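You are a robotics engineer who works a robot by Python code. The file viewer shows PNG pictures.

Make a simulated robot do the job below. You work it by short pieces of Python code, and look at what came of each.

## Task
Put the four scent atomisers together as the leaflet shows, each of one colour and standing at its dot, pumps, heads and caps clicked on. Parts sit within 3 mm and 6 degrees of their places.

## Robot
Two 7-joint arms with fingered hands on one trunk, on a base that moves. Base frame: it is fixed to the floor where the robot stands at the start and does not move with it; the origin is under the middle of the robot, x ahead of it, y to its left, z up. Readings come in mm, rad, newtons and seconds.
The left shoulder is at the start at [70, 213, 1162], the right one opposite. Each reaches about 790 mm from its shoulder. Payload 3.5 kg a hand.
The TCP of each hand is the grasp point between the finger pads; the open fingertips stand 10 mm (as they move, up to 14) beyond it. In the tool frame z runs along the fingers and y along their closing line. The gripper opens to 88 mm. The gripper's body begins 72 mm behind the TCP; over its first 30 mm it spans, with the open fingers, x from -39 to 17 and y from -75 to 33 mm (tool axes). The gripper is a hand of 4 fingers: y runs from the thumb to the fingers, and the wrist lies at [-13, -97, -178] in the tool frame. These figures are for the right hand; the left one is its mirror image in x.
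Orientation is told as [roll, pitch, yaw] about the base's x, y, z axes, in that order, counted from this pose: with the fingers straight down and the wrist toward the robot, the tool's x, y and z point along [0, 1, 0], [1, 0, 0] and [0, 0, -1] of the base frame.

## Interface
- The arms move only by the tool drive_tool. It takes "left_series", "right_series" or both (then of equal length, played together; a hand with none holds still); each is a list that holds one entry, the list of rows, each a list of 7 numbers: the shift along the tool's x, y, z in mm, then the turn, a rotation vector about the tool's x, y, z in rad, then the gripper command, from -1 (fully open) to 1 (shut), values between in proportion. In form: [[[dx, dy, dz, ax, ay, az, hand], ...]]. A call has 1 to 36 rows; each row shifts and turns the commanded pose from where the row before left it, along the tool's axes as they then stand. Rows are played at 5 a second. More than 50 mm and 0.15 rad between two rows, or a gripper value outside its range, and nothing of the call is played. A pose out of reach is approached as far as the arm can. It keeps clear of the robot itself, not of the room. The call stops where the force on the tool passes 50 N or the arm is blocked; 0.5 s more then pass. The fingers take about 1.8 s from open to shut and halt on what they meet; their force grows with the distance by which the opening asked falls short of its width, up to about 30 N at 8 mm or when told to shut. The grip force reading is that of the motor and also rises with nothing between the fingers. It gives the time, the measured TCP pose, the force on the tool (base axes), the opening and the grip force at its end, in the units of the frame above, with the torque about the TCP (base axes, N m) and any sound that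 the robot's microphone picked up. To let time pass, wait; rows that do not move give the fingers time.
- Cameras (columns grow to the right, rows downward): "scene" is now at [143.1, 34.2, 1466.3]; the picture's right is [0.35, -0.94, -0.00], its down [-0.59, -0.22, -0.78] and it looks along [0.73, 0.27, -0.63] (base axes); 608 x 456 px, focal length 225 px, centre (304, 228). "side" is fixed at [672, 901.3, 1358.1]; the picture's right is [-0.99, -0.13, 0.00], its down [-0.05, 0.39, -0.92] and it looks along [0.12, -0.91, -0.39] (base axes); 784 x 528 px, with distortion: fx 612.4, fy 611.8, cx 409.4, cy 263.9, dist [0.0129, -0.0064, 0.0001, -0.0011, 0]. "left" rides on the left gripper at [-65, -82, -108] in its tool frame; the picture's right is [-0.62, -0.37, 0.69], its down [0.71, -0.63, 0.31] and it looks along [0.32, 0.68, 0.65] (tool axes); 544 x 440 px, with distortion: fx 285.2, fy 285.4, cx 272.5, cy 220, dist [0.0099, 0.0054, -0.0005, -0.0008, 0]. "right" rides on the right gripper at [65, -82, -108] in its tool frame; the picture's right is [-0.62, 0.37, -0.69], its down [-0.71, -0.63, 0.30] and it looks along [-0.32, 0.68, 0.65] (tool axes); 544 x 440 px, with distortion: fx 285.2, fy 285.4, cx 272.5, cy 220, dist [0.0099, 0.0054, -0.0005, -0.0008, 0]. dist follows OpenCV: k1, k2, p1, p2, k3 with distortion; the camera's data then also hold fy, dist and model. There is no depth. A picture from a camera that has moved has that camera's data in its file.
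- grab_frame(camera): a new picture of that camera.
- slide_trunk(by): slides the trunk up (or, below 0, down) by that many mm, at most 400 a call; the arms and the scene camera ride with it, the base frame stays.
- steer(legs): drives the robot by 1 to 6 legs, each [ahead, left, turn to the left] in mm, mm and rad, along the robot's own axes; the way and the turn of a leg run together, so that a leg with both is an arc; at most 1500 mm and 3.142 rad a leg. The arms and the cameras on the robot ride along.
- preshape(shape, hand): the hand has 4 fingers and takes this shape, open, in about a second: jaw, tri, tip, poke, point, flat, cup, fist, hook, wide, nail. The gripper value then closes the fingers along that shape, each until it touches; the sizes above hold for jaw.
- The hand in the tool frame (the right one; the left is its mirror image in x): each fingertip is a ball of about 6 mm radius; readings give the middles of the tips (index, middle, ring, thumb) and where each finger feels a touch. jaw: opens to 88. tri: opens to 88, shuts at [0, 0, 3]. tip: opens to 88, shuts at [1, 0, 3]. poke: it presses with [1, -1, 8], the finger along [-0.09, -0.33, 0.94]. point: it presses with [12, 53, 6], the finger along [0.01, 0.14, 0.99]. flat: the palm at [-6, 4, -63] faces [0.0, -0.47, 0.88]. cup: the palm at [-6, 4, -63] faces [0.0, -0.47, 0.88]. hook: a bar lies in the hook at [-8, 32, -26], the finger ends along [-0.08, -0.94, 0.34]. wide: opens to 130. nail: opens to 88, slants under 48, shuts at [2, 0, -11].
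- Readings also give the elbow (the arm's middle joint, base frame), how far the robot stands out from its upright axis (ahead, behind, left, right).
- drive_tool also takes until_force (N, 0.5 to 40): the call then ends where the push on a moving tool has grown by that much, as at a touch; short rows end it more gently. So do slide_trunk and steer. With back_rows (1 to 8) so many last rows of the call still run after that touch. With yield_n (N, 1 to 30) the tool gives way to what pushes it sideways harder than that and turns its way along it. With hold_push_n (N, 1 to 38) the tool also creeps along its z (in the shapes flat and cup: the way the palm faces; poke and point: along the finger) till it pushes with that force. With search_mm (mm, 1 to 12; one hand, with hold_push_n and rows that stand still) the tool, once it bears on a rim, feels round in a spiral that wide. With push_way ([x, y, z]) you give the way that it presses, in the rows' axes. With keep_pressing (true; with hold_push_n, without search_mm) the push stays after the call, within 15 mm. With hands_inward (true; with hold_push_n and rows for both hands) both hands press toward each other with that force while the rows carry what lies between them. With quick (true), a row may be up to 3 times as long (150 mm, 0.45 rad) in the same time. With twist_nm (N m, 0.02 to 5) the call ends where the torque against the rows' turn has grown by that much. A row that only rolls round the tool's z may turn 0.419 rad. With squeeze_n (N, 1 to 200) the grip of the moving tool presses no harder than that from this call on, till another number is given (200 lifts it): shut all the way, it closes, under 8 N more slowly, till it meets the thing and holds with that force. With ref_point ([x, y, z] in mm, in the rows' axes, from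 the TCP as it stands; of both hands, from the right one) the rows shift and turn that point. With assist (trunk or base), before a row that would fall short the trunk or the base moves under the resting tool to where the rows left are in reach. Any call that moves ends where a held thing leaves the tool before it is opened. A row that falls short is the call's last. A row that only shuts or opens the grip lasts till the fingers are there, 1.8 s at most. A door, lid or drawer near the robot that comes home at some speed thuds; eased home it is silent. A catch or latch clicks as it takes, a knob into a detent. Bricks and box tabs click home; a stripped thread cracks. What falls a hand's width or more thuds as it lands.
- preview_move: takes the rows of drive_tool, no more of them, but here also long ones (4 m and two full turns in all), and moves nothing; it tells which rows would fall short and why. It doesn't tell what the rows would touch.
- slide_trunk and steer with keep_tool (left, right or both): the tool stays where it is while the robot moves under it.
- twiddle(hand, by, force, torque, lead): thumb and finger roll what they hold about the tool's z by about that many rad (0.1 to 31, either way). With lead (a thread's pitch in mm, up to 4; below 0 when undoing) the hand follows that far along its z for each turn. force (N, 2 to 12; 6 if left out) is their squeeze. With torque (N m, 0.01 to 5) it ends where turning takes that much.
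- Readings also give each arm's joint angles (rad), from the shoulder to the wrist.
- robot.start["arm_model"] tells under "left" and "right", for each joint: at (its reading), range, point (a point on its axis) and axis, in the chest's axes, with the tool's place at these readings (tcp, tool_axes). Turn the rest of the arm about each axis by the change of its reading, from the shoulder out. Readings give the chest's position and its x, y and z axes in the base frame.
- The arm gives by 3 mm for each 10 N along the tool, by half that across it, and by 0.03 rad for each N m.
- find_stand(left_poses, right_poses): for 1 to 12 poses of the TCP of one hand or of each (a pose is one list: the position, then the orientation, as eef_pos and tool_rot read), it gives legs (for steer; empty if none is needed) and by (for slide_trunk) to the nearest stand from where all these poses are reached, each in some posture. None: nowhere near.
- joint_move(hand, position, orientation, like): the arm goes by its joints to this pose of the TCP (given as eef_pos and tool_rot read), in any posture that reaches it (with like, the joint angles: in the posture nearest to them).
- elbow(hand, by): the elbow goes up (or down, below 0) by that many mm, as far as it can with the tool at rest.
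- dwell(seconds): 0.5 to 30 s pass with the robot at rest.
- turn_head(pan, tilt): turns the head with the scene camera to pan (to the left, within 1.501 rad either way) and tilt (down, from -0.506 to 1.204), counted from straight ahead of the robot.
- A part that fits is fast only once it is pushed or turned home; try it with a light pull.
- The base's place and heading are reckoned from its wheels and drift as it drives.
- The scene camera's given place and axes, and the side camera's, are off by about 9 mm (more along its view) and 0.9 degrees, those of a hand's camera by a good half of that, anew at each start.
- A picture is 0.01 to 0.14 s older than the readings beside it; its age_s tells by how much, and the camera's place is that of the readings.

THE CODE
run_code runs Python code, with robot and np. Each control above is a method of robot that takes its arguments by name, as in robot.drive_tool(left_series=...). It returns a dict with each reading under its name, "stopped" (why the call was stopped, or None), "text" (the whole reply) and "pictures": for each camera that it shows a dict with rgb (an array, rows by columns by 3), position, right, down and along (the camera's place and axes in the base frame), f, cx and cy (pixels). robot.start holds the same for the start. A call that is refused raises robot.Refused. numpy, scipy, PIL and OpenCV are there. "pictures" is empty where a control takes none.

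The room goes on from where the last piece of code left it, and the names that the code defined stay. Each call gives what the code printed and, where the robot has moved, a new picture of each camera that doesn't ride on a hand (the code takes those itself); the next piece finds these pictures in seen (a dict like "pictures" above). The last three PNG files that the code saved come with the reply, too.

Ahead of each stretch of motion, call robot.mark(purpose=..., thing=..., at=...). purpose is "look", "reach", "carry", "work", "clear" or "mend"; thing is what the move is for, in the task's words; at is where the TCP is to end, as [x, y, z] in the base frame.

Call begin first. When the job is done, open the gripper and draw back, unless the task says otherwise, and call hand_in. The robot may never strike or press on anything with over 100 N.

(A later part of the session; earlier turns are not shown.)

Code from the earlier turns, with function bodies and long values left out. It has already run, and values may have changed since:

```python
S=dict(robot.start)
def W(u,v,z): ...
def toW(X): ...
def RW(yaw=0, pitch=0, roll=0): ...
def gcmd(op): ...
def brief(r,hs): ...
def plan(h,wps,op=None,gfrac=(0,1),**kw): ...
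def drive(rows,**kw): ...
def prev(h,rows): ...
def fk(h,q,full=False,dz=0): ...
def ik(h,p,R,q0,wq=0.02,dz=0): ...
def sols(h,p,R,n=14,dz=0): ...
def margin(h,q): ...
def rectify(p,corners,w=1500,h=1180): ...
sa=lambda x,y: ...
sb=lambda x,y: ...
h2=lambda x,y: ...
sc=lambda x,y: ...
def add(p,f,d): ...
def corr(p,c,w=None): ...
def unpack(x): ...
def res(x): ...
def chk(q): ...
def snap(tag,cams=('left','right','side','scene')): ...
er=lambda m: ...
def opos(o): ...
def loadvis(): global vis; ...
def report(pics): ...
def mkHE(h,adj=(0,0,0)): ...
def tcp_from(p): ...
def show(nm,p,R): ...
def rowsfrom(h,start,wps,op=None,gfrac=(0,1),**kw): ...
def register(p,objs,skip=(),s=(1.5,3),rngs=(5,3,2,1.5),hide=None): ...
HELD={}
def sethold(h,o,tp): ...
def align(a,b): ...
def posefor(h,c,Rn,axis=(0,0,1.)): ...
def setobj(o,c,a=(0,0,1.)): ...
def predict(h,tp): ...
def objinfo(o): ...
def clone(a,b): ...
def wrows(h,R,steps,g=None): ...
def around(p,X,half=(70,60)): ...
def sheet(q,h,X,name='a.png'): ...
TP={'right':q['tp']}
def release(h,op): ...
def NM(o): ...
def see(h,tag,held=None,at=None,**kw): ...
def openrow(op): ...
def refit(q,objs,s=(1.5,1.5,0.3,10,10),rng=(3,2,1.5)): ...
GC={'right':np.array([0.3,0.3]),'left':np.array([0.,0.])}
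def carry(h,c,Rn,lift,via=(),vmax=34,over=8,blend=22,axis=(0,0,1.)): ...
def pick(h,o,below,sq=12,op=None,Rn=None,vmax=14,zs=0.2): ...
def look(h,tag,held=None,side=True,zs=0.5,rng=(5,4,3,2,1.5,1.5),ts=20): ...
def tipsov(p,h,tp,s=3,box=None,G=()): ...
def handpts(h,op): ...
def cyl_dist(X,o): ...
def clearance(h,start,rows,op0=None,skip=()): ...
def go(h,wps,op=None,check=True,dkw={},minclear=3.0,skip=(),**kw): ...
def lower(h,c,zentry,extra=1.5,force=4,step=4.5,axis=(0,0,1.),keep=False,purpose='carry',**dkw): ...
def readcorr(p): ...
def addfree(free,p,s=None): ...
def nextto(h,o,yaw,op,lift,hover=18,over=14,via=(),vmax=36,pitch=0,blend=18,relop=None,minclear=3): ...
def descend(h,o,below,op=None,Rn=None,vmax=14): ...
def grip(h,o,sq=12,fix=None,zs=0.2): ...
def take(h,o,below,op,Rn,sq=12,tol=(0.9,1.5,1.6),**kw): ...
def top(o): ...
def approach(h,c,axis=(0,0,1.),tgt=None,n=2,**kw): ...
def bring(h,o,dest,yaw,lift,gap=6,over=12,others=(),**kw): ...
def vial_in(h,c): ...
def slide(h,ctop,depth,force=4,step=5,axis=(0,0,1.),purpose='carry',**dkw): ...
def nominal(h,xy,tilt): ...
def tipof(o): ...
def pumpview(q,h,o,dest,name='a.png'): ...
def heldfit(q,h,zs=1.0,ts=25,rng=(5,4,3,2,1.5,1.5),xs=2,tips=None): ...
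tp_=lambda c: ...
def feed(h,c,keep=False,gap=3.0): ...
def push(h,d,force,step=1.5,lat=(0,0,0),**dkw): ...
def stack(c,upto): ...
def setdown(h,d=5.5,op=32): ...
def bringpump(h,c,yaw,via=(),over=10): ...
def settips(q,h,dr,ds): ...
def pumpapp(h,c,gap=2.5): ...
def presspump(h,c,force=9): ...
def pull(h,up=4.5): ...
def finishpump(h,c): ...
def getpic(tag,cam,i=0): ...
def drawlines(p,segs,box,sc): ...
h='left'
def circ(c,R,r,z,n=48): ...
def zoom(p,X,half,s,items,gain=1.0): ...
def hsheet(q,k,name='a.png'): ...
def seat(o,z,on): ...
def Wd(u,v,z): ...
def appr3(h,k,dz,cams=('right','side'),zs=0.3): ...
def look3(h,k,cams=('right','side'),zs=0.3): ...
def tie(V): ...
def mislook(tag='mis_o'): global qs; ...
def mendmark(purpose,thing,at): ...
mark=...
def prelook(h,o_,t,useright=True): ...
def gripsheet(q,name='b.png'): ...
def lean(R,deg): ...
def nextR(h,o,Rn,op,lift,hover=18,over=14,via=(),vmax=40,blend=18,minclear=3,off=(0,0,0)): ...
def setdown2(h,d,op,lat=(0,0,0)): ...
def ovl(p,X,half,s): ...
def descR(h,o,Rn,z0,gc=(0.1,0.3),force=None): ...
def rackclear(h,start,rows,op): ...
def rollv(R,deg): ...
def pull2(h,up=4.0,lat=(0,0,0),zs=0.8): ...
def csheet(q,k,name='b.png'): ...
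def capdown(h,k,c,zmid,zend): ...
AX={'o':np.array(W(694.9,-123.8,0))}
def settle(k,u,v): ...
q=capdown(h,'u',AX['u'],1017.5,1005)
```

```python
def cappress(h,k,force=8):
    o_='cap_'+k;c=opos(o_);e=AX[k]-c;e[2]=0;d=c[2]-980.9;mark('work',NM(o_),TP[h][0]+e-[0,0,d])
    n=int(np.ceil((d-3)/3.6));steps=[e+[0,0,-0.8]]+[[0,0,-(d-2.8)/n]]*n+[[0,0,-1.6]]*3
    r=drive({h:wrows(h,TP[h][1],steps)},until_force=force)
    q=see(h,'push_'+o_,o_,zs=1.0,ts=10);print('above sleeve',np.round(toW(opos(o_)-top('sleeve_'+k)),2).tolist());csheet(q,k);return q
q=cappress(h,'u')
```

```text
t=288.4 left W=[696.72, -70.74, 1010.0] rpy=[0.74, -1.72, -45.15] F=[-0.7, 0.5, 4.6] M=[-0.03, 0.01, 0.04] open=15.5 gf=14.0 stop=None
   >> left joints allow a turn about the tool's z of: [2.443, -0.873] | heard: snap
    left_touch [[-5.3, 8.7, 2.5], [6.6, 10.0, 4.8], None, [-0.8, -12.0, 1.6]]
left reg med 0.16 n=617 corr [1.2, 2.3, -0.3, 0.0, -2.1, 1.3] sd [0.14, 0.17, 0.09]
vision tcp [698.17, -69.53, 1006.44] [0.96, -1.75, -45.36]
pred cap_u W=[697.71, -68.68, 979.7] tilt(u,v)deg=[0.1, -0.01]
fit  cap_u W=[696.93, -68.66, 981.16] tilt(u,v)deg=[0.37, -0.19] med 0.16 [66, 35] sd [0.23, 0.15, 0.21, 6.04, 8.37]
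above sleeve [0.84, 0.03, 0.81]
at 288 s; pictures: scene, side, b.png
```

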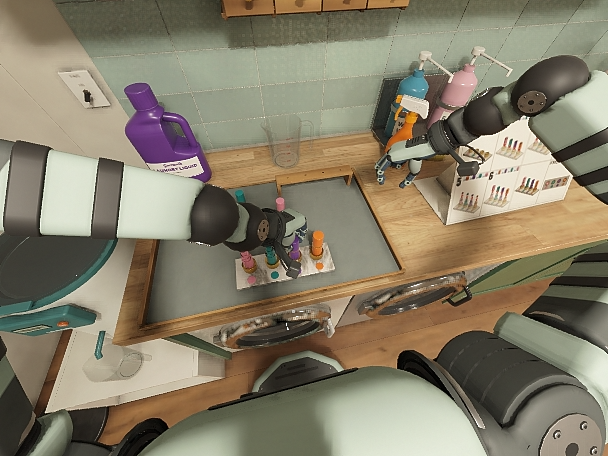

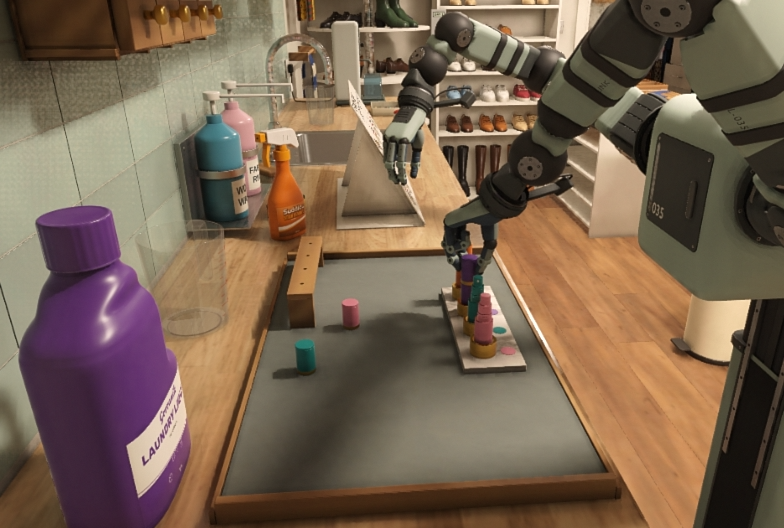

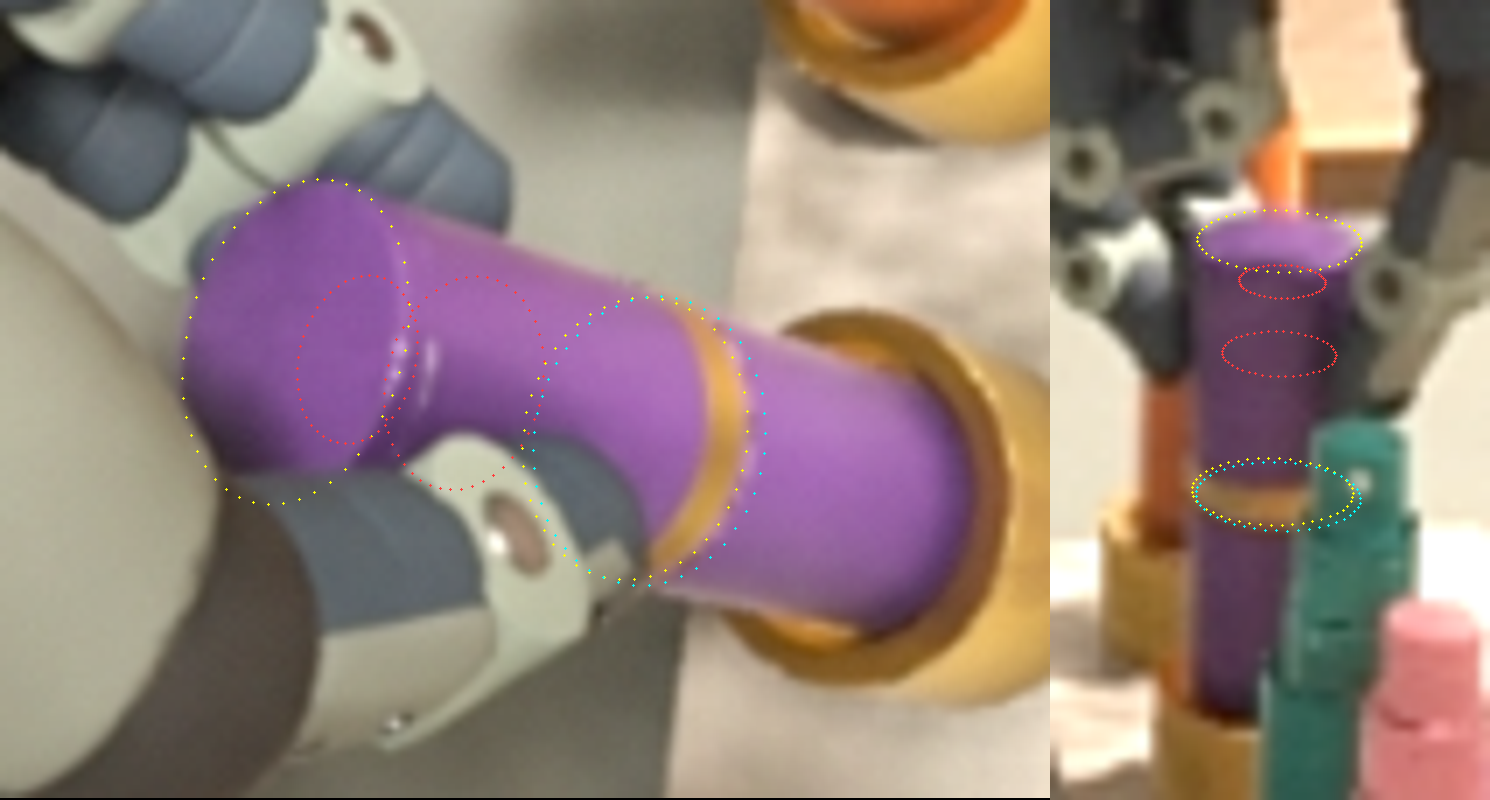

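```python
sethold(h,'cap_u',TP[h]);HELD[h]['c'][2]+=0.7
q=pull2(h,5.0,Wd(-0.7,0,0));csheet(q,'u','c.png')
```

```text
held cap_u origin in tool [-0.69, -2.27, 25.22] tilt deg [1.09, 2.15]
t=289.3 left W=[696.99, -70.9, 1013.8] rpy=[0.74, -1.66, -45.15] F=[-0.2, -0.3, -0.1] M=[0.0, -0.04, 0.05] open=15.8 gf=9.8 stop=None
   >> left joints allow a turn about the tool's z of: [2.443, -0.873]
    left_touch [[-6.3, 9.2, 2.8], [6.5, 10.1, 3.3], None, [-0.4, -12.3, 1.2]]
left reg med 0.15 n=613 corr [-0.6, 2.1, -1.2, 0.7, 0.0, 1.5] sd [0.14, 0.17, 0.1]
vision tcp [697.92, -68.97, 1011.04] [0.97, -1.57, -45.37]
pred cap_u W=[696.64, -68.04, 985.06] tilt(u,v)deg=[0.49, -0.33]
fit  cap_u W=[697.06, -67.95, 985.06] tilt(u,v)deg=[0.78, 0.14] med 0.13 [69, 35] sd [0.21, 0.15, 0.19, 6.37, 8.17]
at 289 s; pictures: scene, side, b.png, c.png
```

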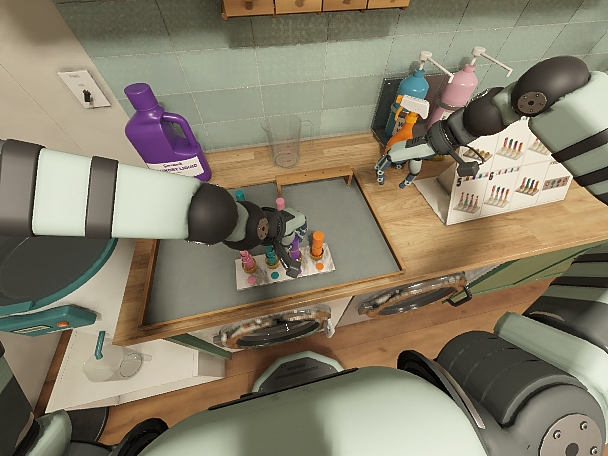

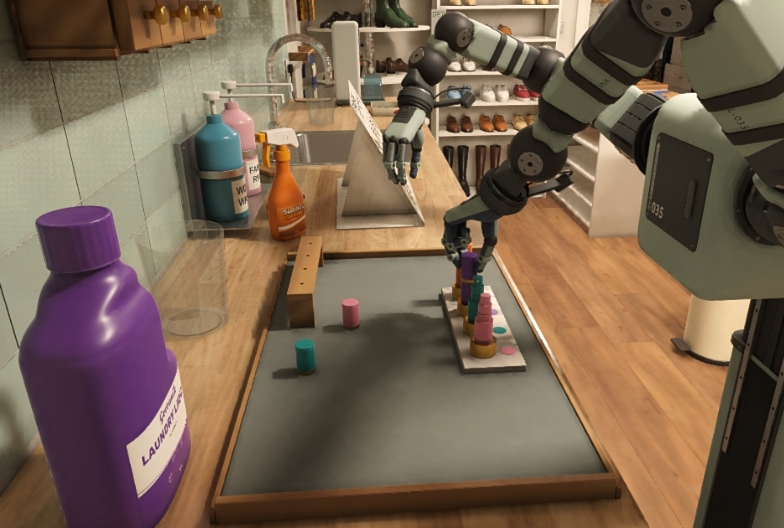

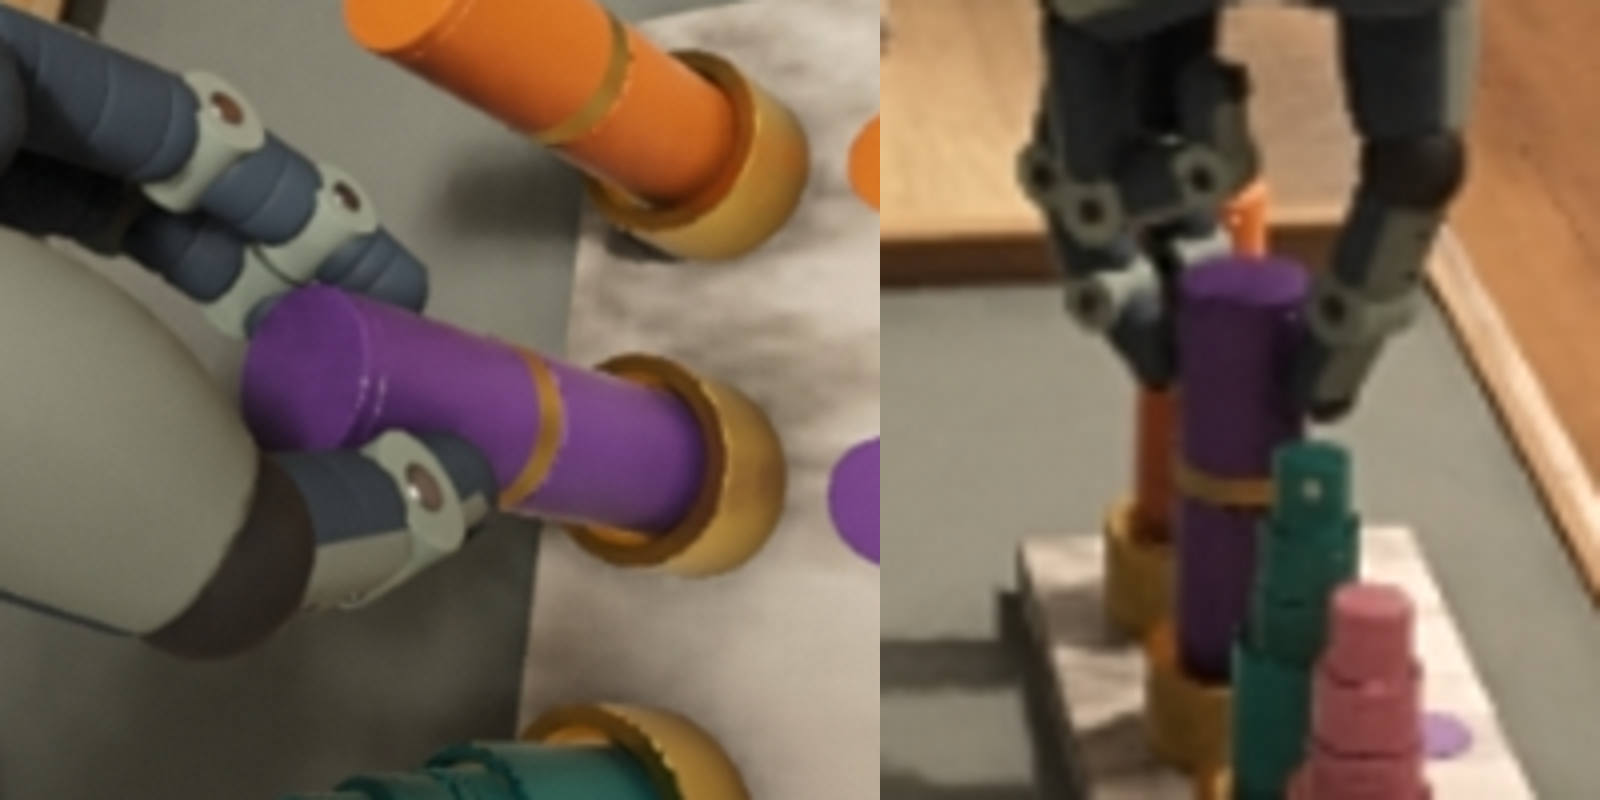

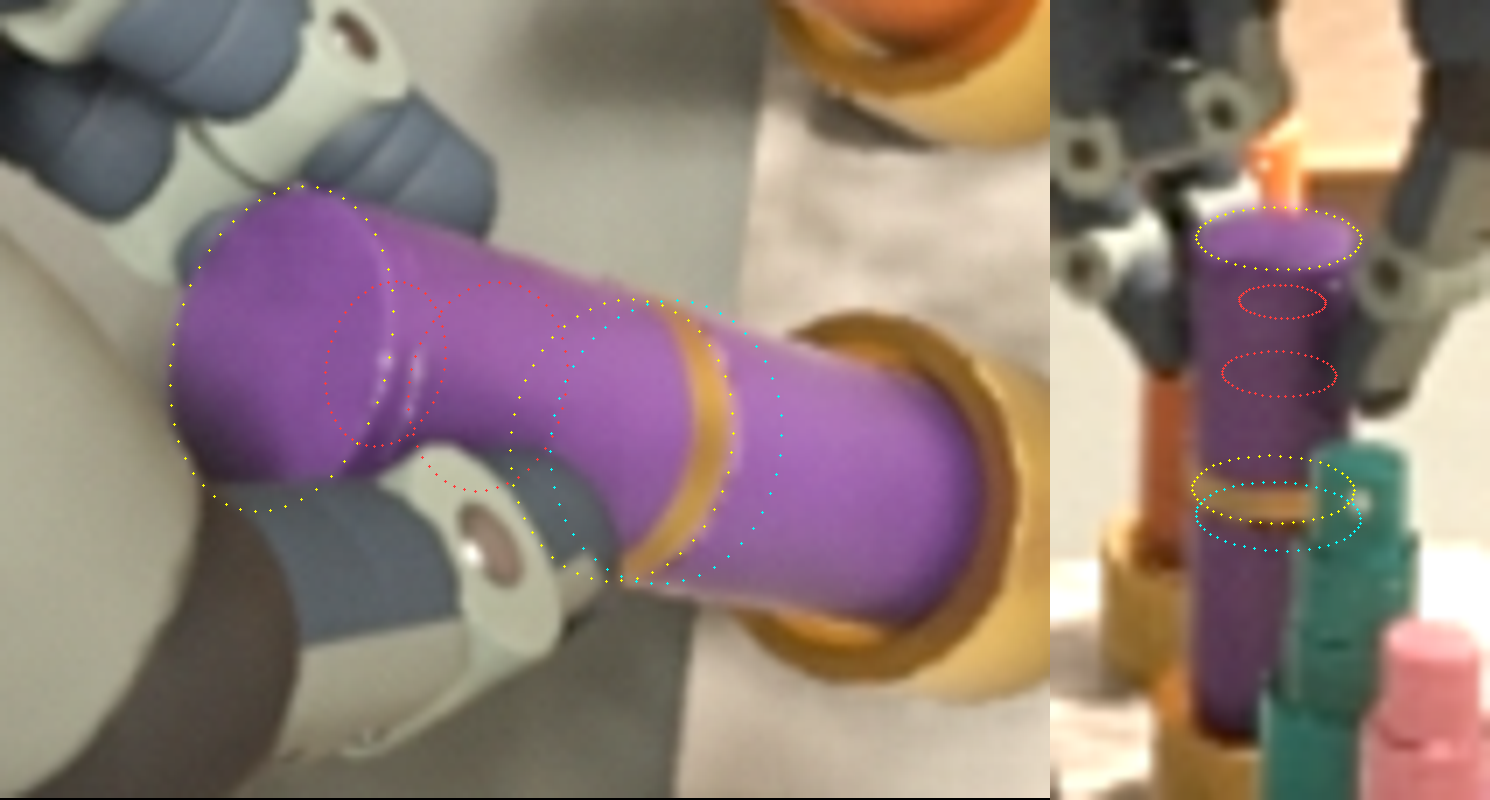

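```python
setdown2(h,5.6,36,Wd(-1.1,-0.6,0));settle('u',696.1,-68.7)
q=nextR(h,'cap_t',RW(-45),38,lift=48,hover=17,over=22,via=[(W(800,-20,1050),None)],vmax=44,blend=20)
refit(q,['cap_t'],s=(1.5,1.5,0.05,0.5,0.5));sheet(q,h,opos('cap_t')+[0,0,30]);print(S['left_fingertips'])
```

```text
t=290.1 left W=[696.37, -72.3, 1010.6] rpy=[0.74, -1.83, -45.21] F=[0.4, 0.1, 1.4] M=[0.0, 0.01, 0.01] open=15.9 gf=9.7 stop=None
   >> left joints allow a turn about the tool's z of: [2.443, -0.873]
    left_touch [[-6.2, 7.8, 3.2], [6.0, 10.5, 3.2], None, [-0.3, -12.2, 2.3]]
t=291.8 left W=[695.98, -69.96, 1007.8] rpy=[0.97, -1.78, -45.21] F=[-0.1, -0.2, -0.6] M=[0.03, -0.01, 0.0] open=35.3 gf=0.1 stop=None
   >> left joints allow a turn about the tool's z of: [2.443, -0.873]
clear [(4.6, 'cap_u', 1), (8.7, 'pump_u', 1), (10.1, 'head_u', 1), (12.6, 'vial_u', 1)]
t=294.2 left W=[923.8, 50.54, 978.1] rpy=[0.0, -0.11, -44.58] F=[0.5, -0.8, 0.1] M=[0.0, 0.04, -0.03] open=36.9 gf=0.1 stop=None
   >> left joints allow a turn about the tool's z of: [1.047, -1.745]
left reg med 0.13 n=173 corr [0.7, 2.0, -0.8, -2.3, -3.5, -0.0] sd [0.51, 0.53, 0.27]
vision tcp [924.48, 51.26, 976.79] [0.19, -0.18, -44.59]
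target     [926.03, 50.96, 977.28] [0.0, 0.0, -45.0]
refit cap_t W=[926.14, 50.75, 920.92] tilt(u,v)deg=[0.0, -0.0] [85, 60]
[[-7.2, 25.3, 4.2], [7.0, 25.2, 4.0], [21.1, -6.1, -46.8], [-0.1, -25.0, 2.2]]
at 294 s; pictures: scene, side, a.png
```

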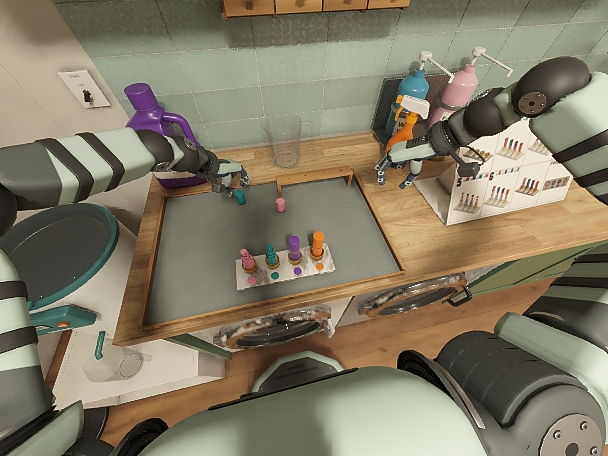

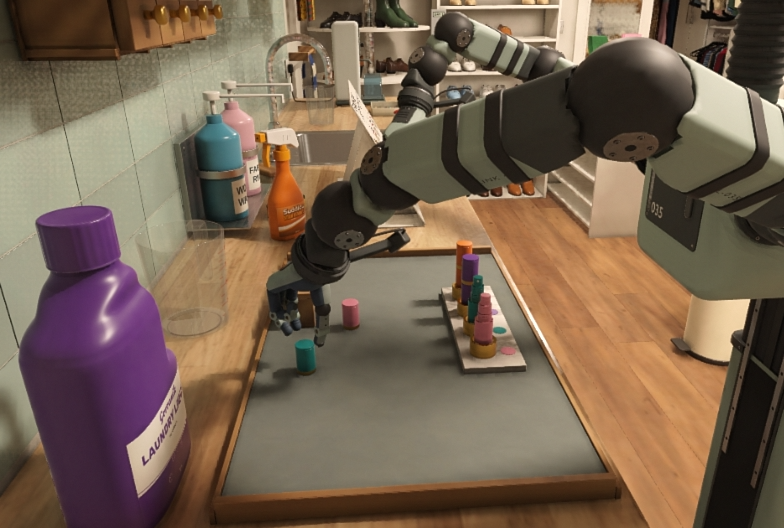

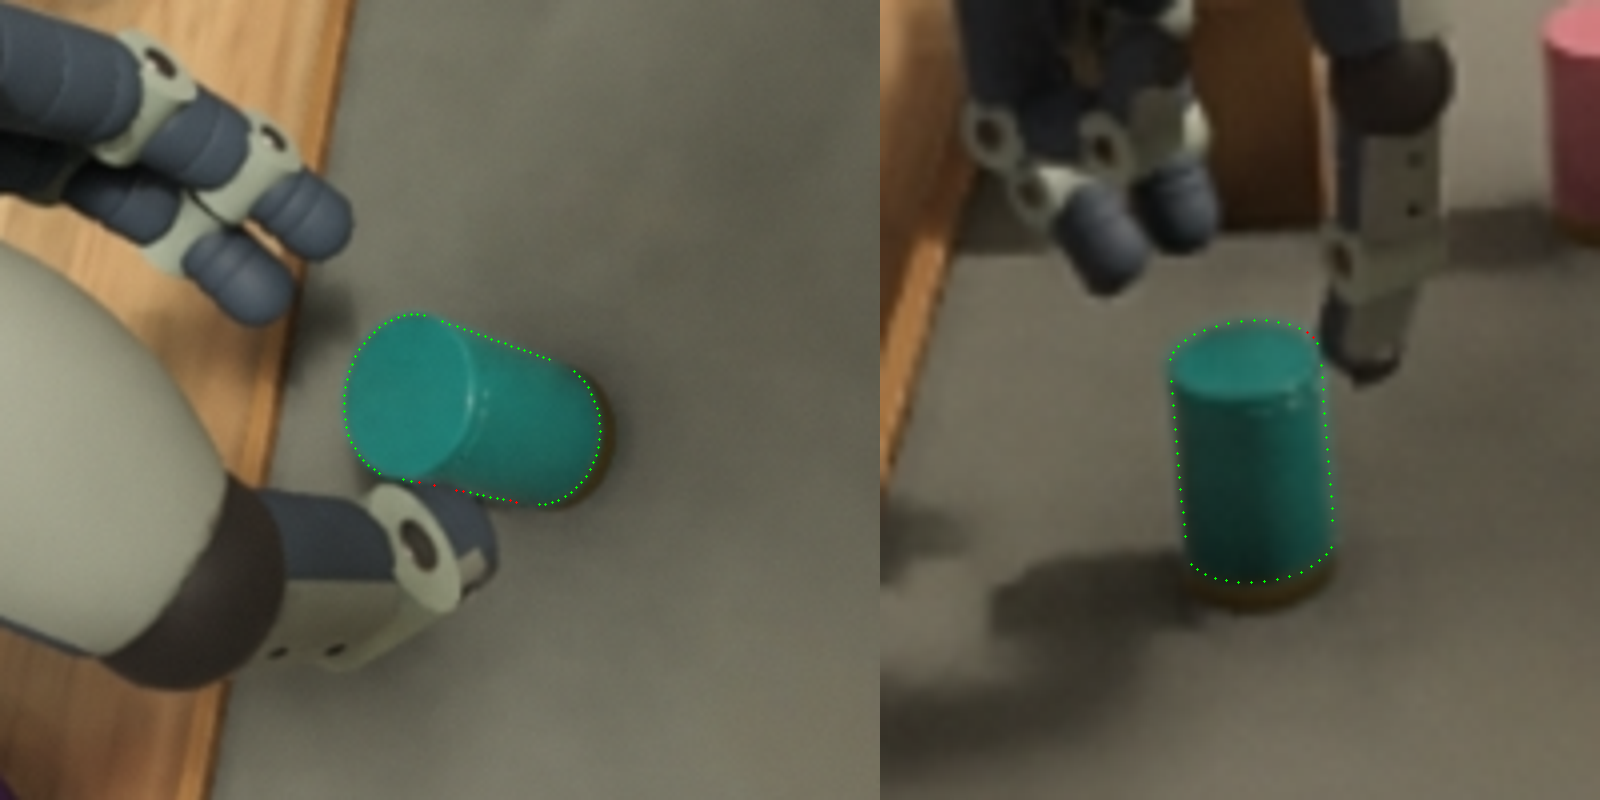

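```python
GC['left']=np.array([0.1,-0.8])
q=take(h,'cap_t',11,None,RW(-45),sq=14,tol=(1.4,1.8,3.5))
```

```text
t=295.2 left W=[926.06, 49.21, 951.4] rpy=[-0.29, -0.46, -45.15] F=[-0.2, 0.7, -0.3] M=[-0.01, 0.02, -0.02] open=36.9 gf=0.1 stop=None
   >> left joints allow a turn about the tool's z of: [1.047, -1.745]
left reg med 0.17 n=170 corr [1.2, 1.5, -0.6, 0.8, -2.4, 0.9] sd [0.47, 0.49, 0.24]
vision tcp [926.53, 48.72, 948.57] [-0.23, -0.46, -45.2]
left to go (tool) [1.05, -0.9, -0.71]
t=296.7 left W=[925.56, 49.73, 950.1] rpy=[-0.29, -0.46, -45.15] F=[0.4, -0.9, 0.3] M=[0.03, -0.02, 0.01] open=15.2 gf=9.6 stop=None
   >> left joints allow a turn about the tool's z of: [1.047, -1.745]
    left_touch [[-5.7, 8.7, 3.3], [6.3, 9.7, 3.9], None, [-0.8, -10.6, 2.6]]
left reg med 0.18 n=90 corr [1.5, 1.0, 0.4, -0.9, -1.1, 2.2] sd [0.57, 0.66, 0.53]
vision tcp [927.15, 48.23, 947.16] [-0.25, -0.38, -45.11]
moved [-0.62, -1.28, -0.06] cap_t W=[925.53, 49.47, 920.87] tilt(u,v)deg=[1.5, -0.84] [[-7.7, 12.1, 3.9], [7.4, 12.5, 4.0], [20.7, -5.8, -49.0], [0.3, -16.6, 1.9]]
held cap_t origin in tool [-0.16, -2.2, 26.29] tilt deg [0.22, 2.03]
at 297 s; pictures: scene, side, b.png
```

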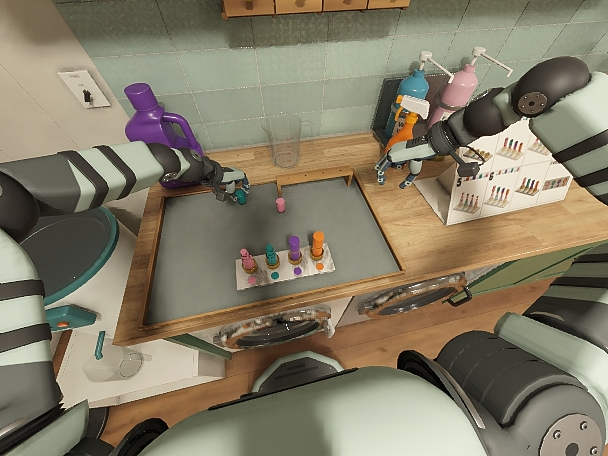

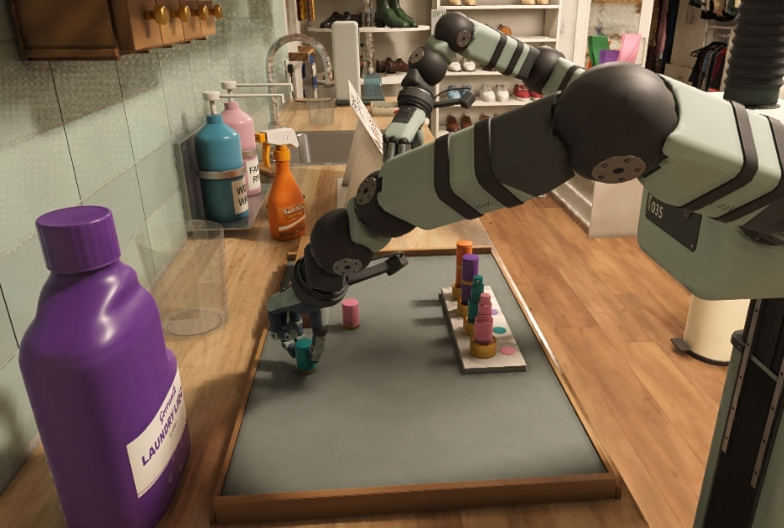

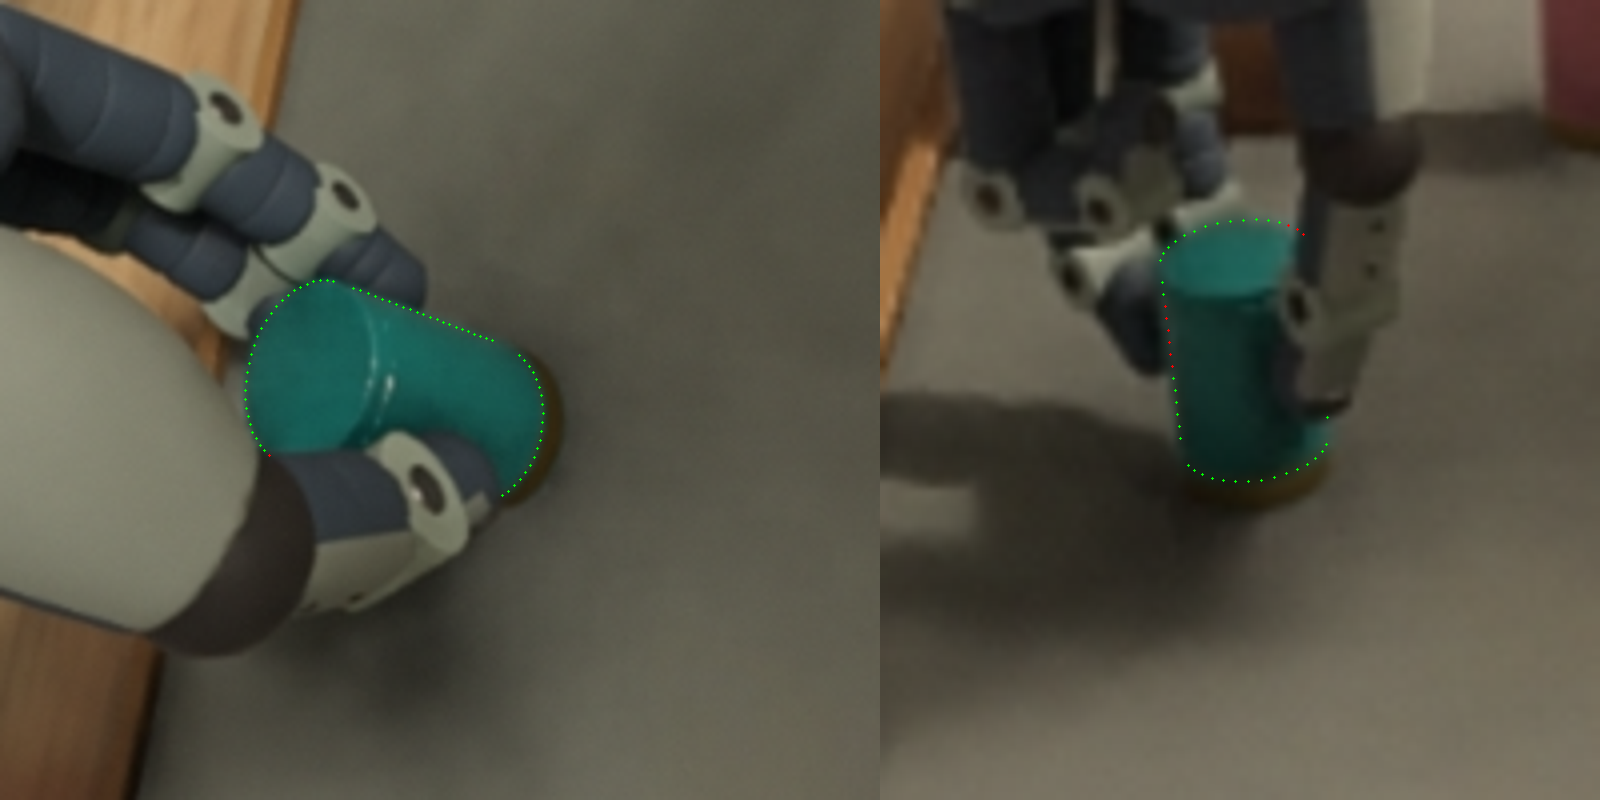

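```python
q=bring(h,'cap_t','head_t',-45,lift=70,gap=6,over=16,others=('pump_t','sleeve_t','cap_u','sleeve_u'),via=[(W(780,10,1063),None)])
csheet(q,'t')
```

```text
clear [(8.1, 'head_t', 10), (14.8, 'pump_t', 10), (22.3, 'vial_t', 10), (30.9, 'cap_u', 10)]
t=299.1 left W=[695.52, -12.04, 1050.8] rpy=[0.11, -1.66, -44.69] F=[0.4, 0.6, -0.5] M=[0.02, 0.02, -0.02] open=16.0 gf=10.0 stop=None
   >> left joints allow a turn about the tool's z of: [2.618, -1.571]
    left_touch [[-4.8, 9.8, 3.6], [6.6, 9.5, 3.5], None, [-1.1, -12.5, 1.2]]
target     [696.54, -13.57, 1046.59] [0.22, -2.04, -45.0]
left reg med 0.19 n=686 corr [-0.2, 2.2, -1.7, 2.9, 1.4, 0.7] sd [0.25, 0.29, 0.15]
vision tcp [696.33, -11.62, 1048.04] [0.1, -1.76, -44.91]
pred cap_t W=[695.27, -10.72, 1021.7] tilt(u,v)deg=[0.28, -0.11]
fit  cap_t W=[695.34, -10.97, 1021.75] tilt(u,v)deg=[0.54, -0.13] med 0.16 [72, 40] sd [0.22, 0.18, 0.18, 6.8, 11.13]
off target [-0.26, 1.75, 1.52]
refit head_t W=[695.52, -12.69, 1002.88] tilt(u,v)deg=[-0.01, -0.01] [0, 9]
refit pump_t W=[695.53, -12.83, 991.48] tilt(u,v)deg=[-0.03, -0.01] [11, 10]
refit sleeve_t W=[695.64, -12.47, 931.02] tilt(u,v)deg=[-0.02, -0.01] [23, 13]
refit cap_u W=[696.3, -69.57, 980.85] tilt(u,v)deg=[0.03, -0.06] [84, 10]
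refit sleeve_u W=[695.64, -69.09, 931.02] tilt(u,v)deg=[-0.03, -0.03] [13, 7]
fit  cap_t W=[695.43, -11.32, 1021.83] tilt(u,v)deg=[0.76, -0.38] med 0.13 [72, 40] sd [0.22, 0.18, 0.17, 6.83, 10.98]
off [-0.1, 1.37, 7.6]
at 299 s; pictures: scene, side, a.png, b.png
```

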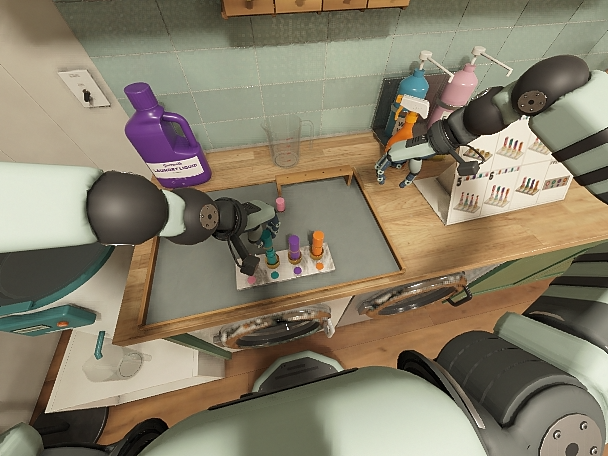

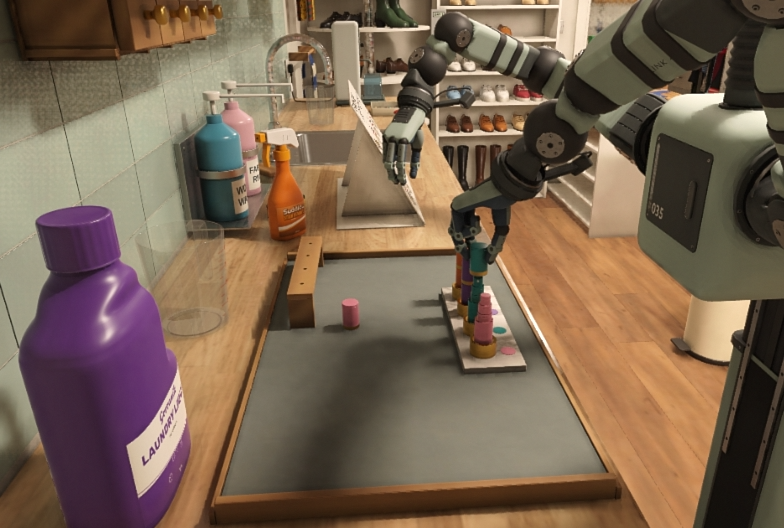

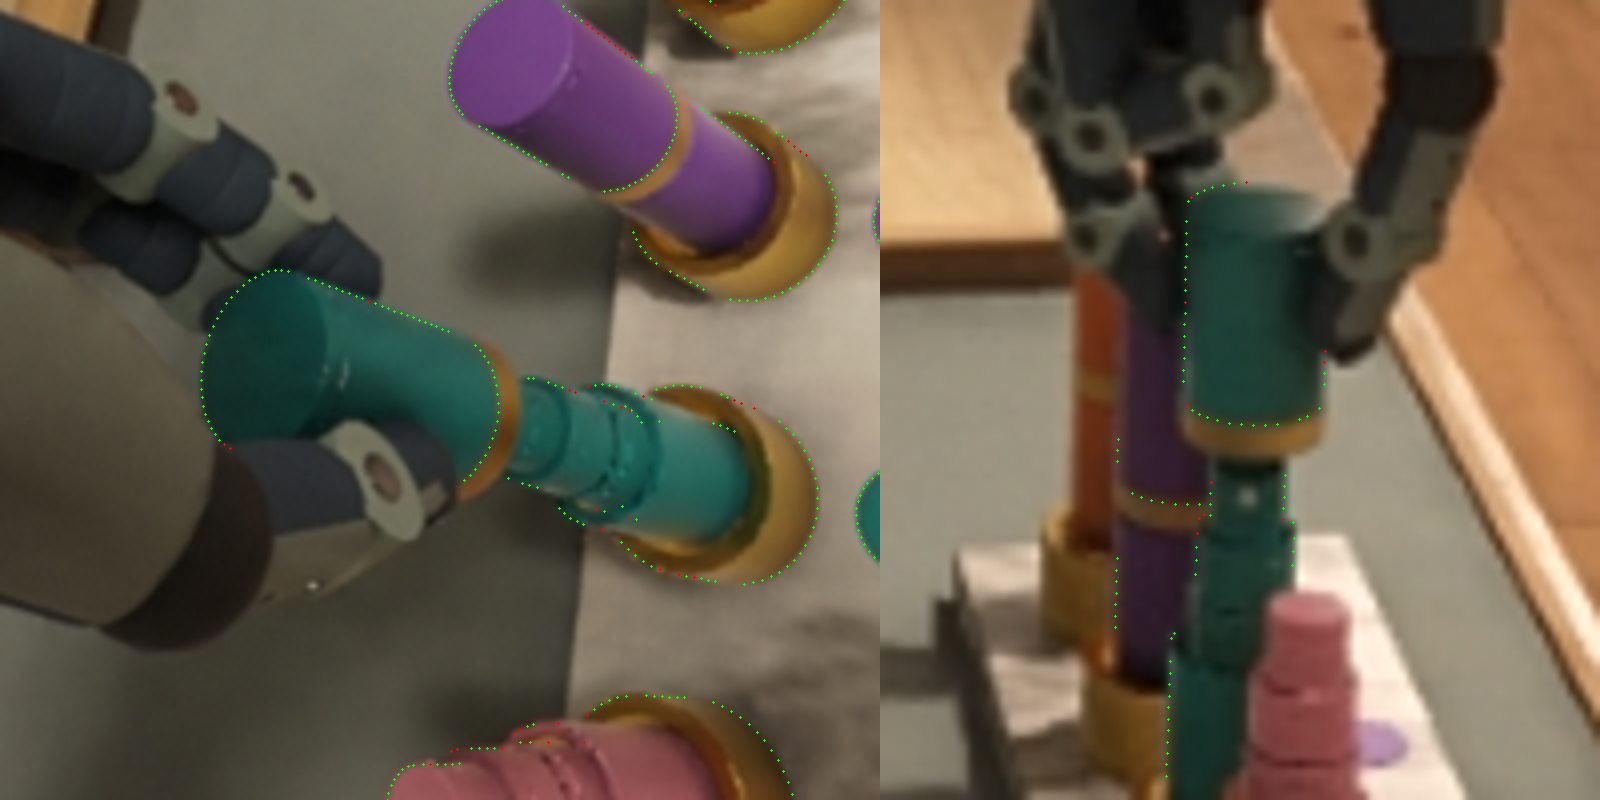

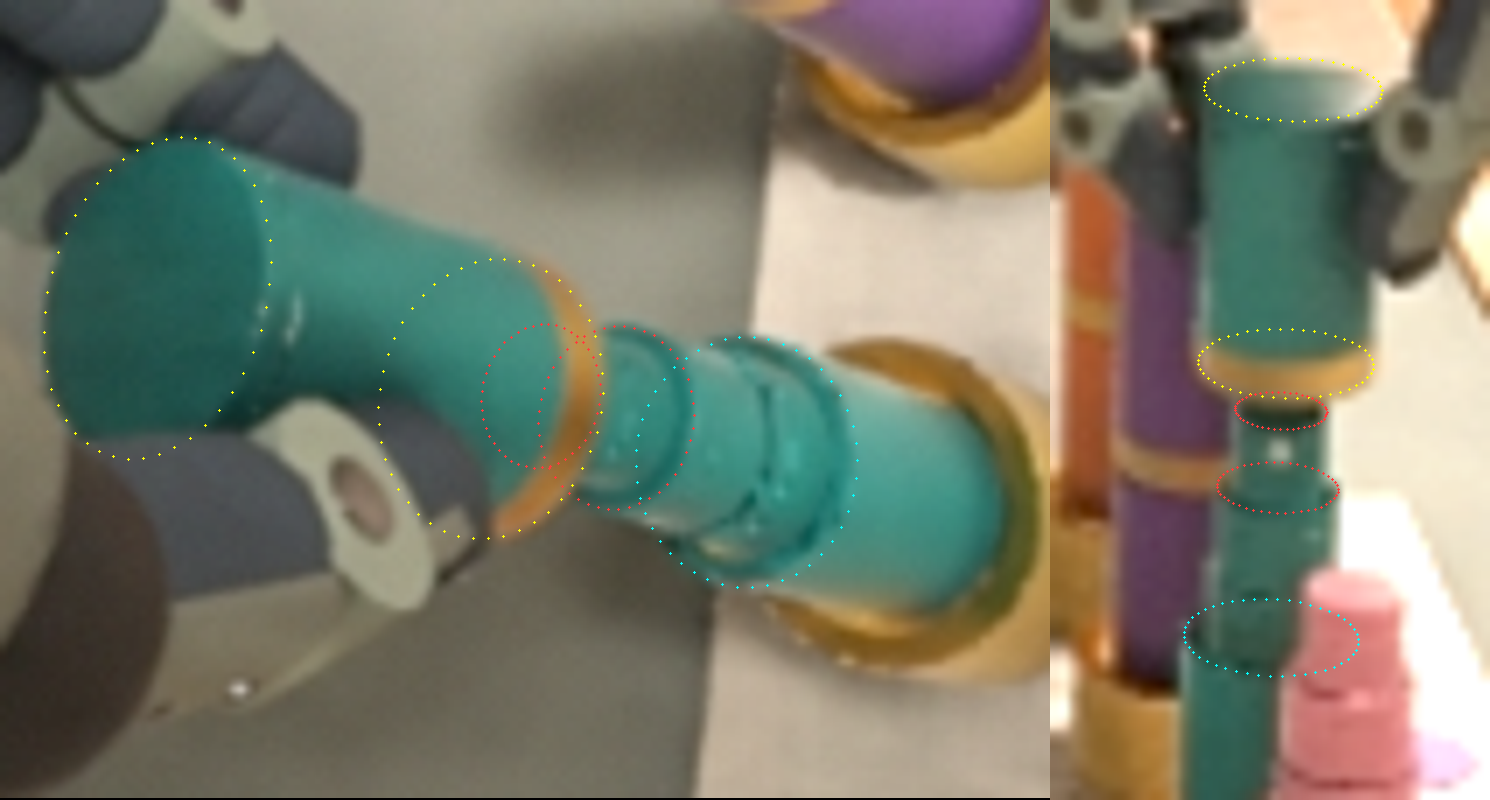

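```python
AX['t']=0.6*opos('pump_t')+0.4*opos('sleeve_t');print(np.round(toW(AX['t']),2))
q=capdown(h,'t',AX['t'],1017,1005)
```

```text
[695.6 -12.7 967.3]
held cap_t origin in tool [-0.22, -1.89, 26.45] tilt deg [0.49, 2.37]
t=300.3 left W=[694.97, -14.47, 1034.5] rpy=[0.17, -2.69, -44.69] F=[0.3, 0.7, 0.4] M=[-0.02, 0.0, -0.01] open=16.1 gf=9.5 stop=None
   >> left joints allow a turn about the tool's z of: [2.618, -1.396]
    left_touch [[-4.9, 9.1, 2.8], [6.2, 8.7, 3.0], None, [-1.5, -11.8, 1.3]]
left reg med 0.15 n=738 corr [-0.8, 1.5, -0.3, 0.2, -0.4, 1.0] sd [0.19, 0.22, 0.11]
vision tcp [696.88, -14.18, 1031.9] [0.32, -2.57, -44.9]
pred cap_t W=[696.32, -13.74, 1005.39] tilt(u,v)deg=[-0.02, 0.26]
fit  cap_t W=[696.18, -13.63, 1005.56] tilt(u,v)deg=[0.07, 0.21] med 0.13 [71, 45] sd [0.19, 0.16, 0.16, 5.89, 7.76]
off axis [0.6, -0.95, 1005.56]
at 300 s; pictures: scene, side, b.png
```

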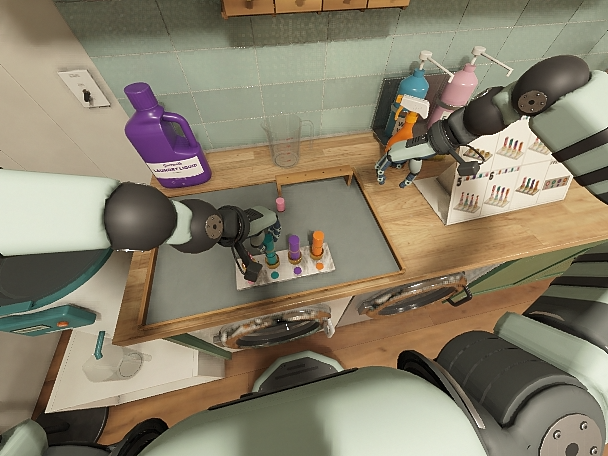

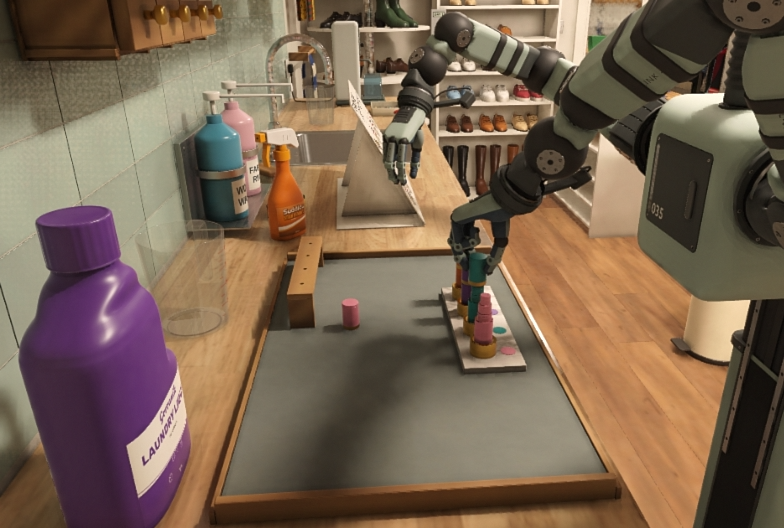

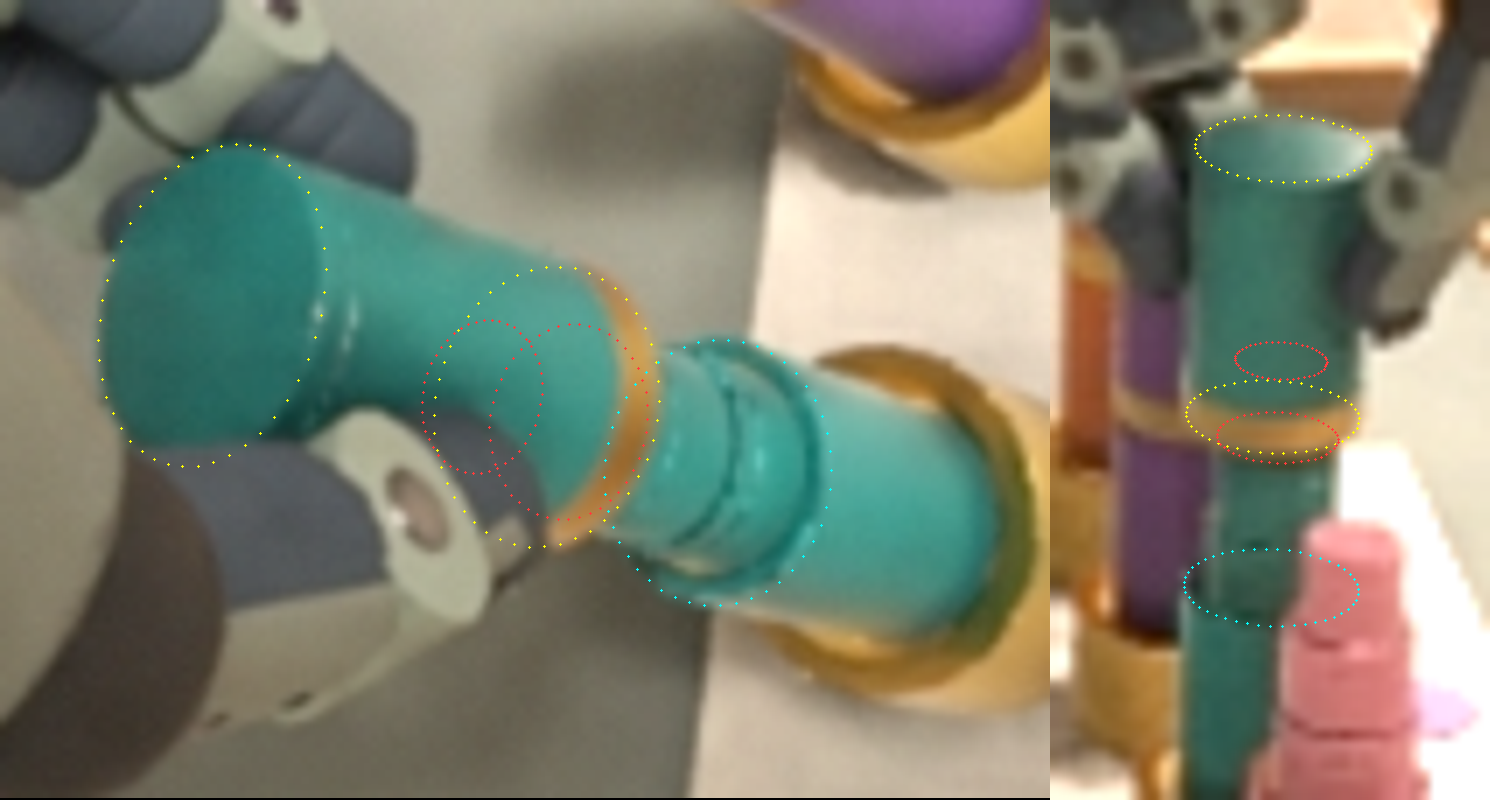

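```python
q=cappress(h,'t')
```

```text
t=303.0 left W=[696.48, -13.69, 1009.3] rpy=[0.17, -2.75, -44.69] F=[0.0, -0.4, 4.7] M=[0.04, -0.01, -0.02] open=16.7 gf=13.8 stop=None
   >> left joints allow a turn about the tool's z of: [2.618, -1.396] | heard: snap
    left_touch [[-5.1, 8.8, 3.2], [6.0, 8.4, 2.8], None, [0.6, -13.2, 2.2]]
left reg med 0.16 n=764 corr [-0.6, 0.9, -1.3, -0.6, -1.0, 1.7] sd [0.18, 0.19, 0.09]
vision tcp [696.86, -13.06, 1006.86] [0.3, -2.68, -44.86]
pred cap_t W=[696.33, -12.66, 980.35] tilt(u,v)deg=[-0.08, 0.35]
fit  cap_t W=[696.51, -12.11, 981.05] tilt(u,v)deg=[0.07, -0.01] med 0.20 [72, 45] sd [0.2, 0.17, 0.16, 6.13, 7.72]
above sleeve [0.88, 0.37, 0.74]
at 303 s; pictures: scene, side, b.png
```

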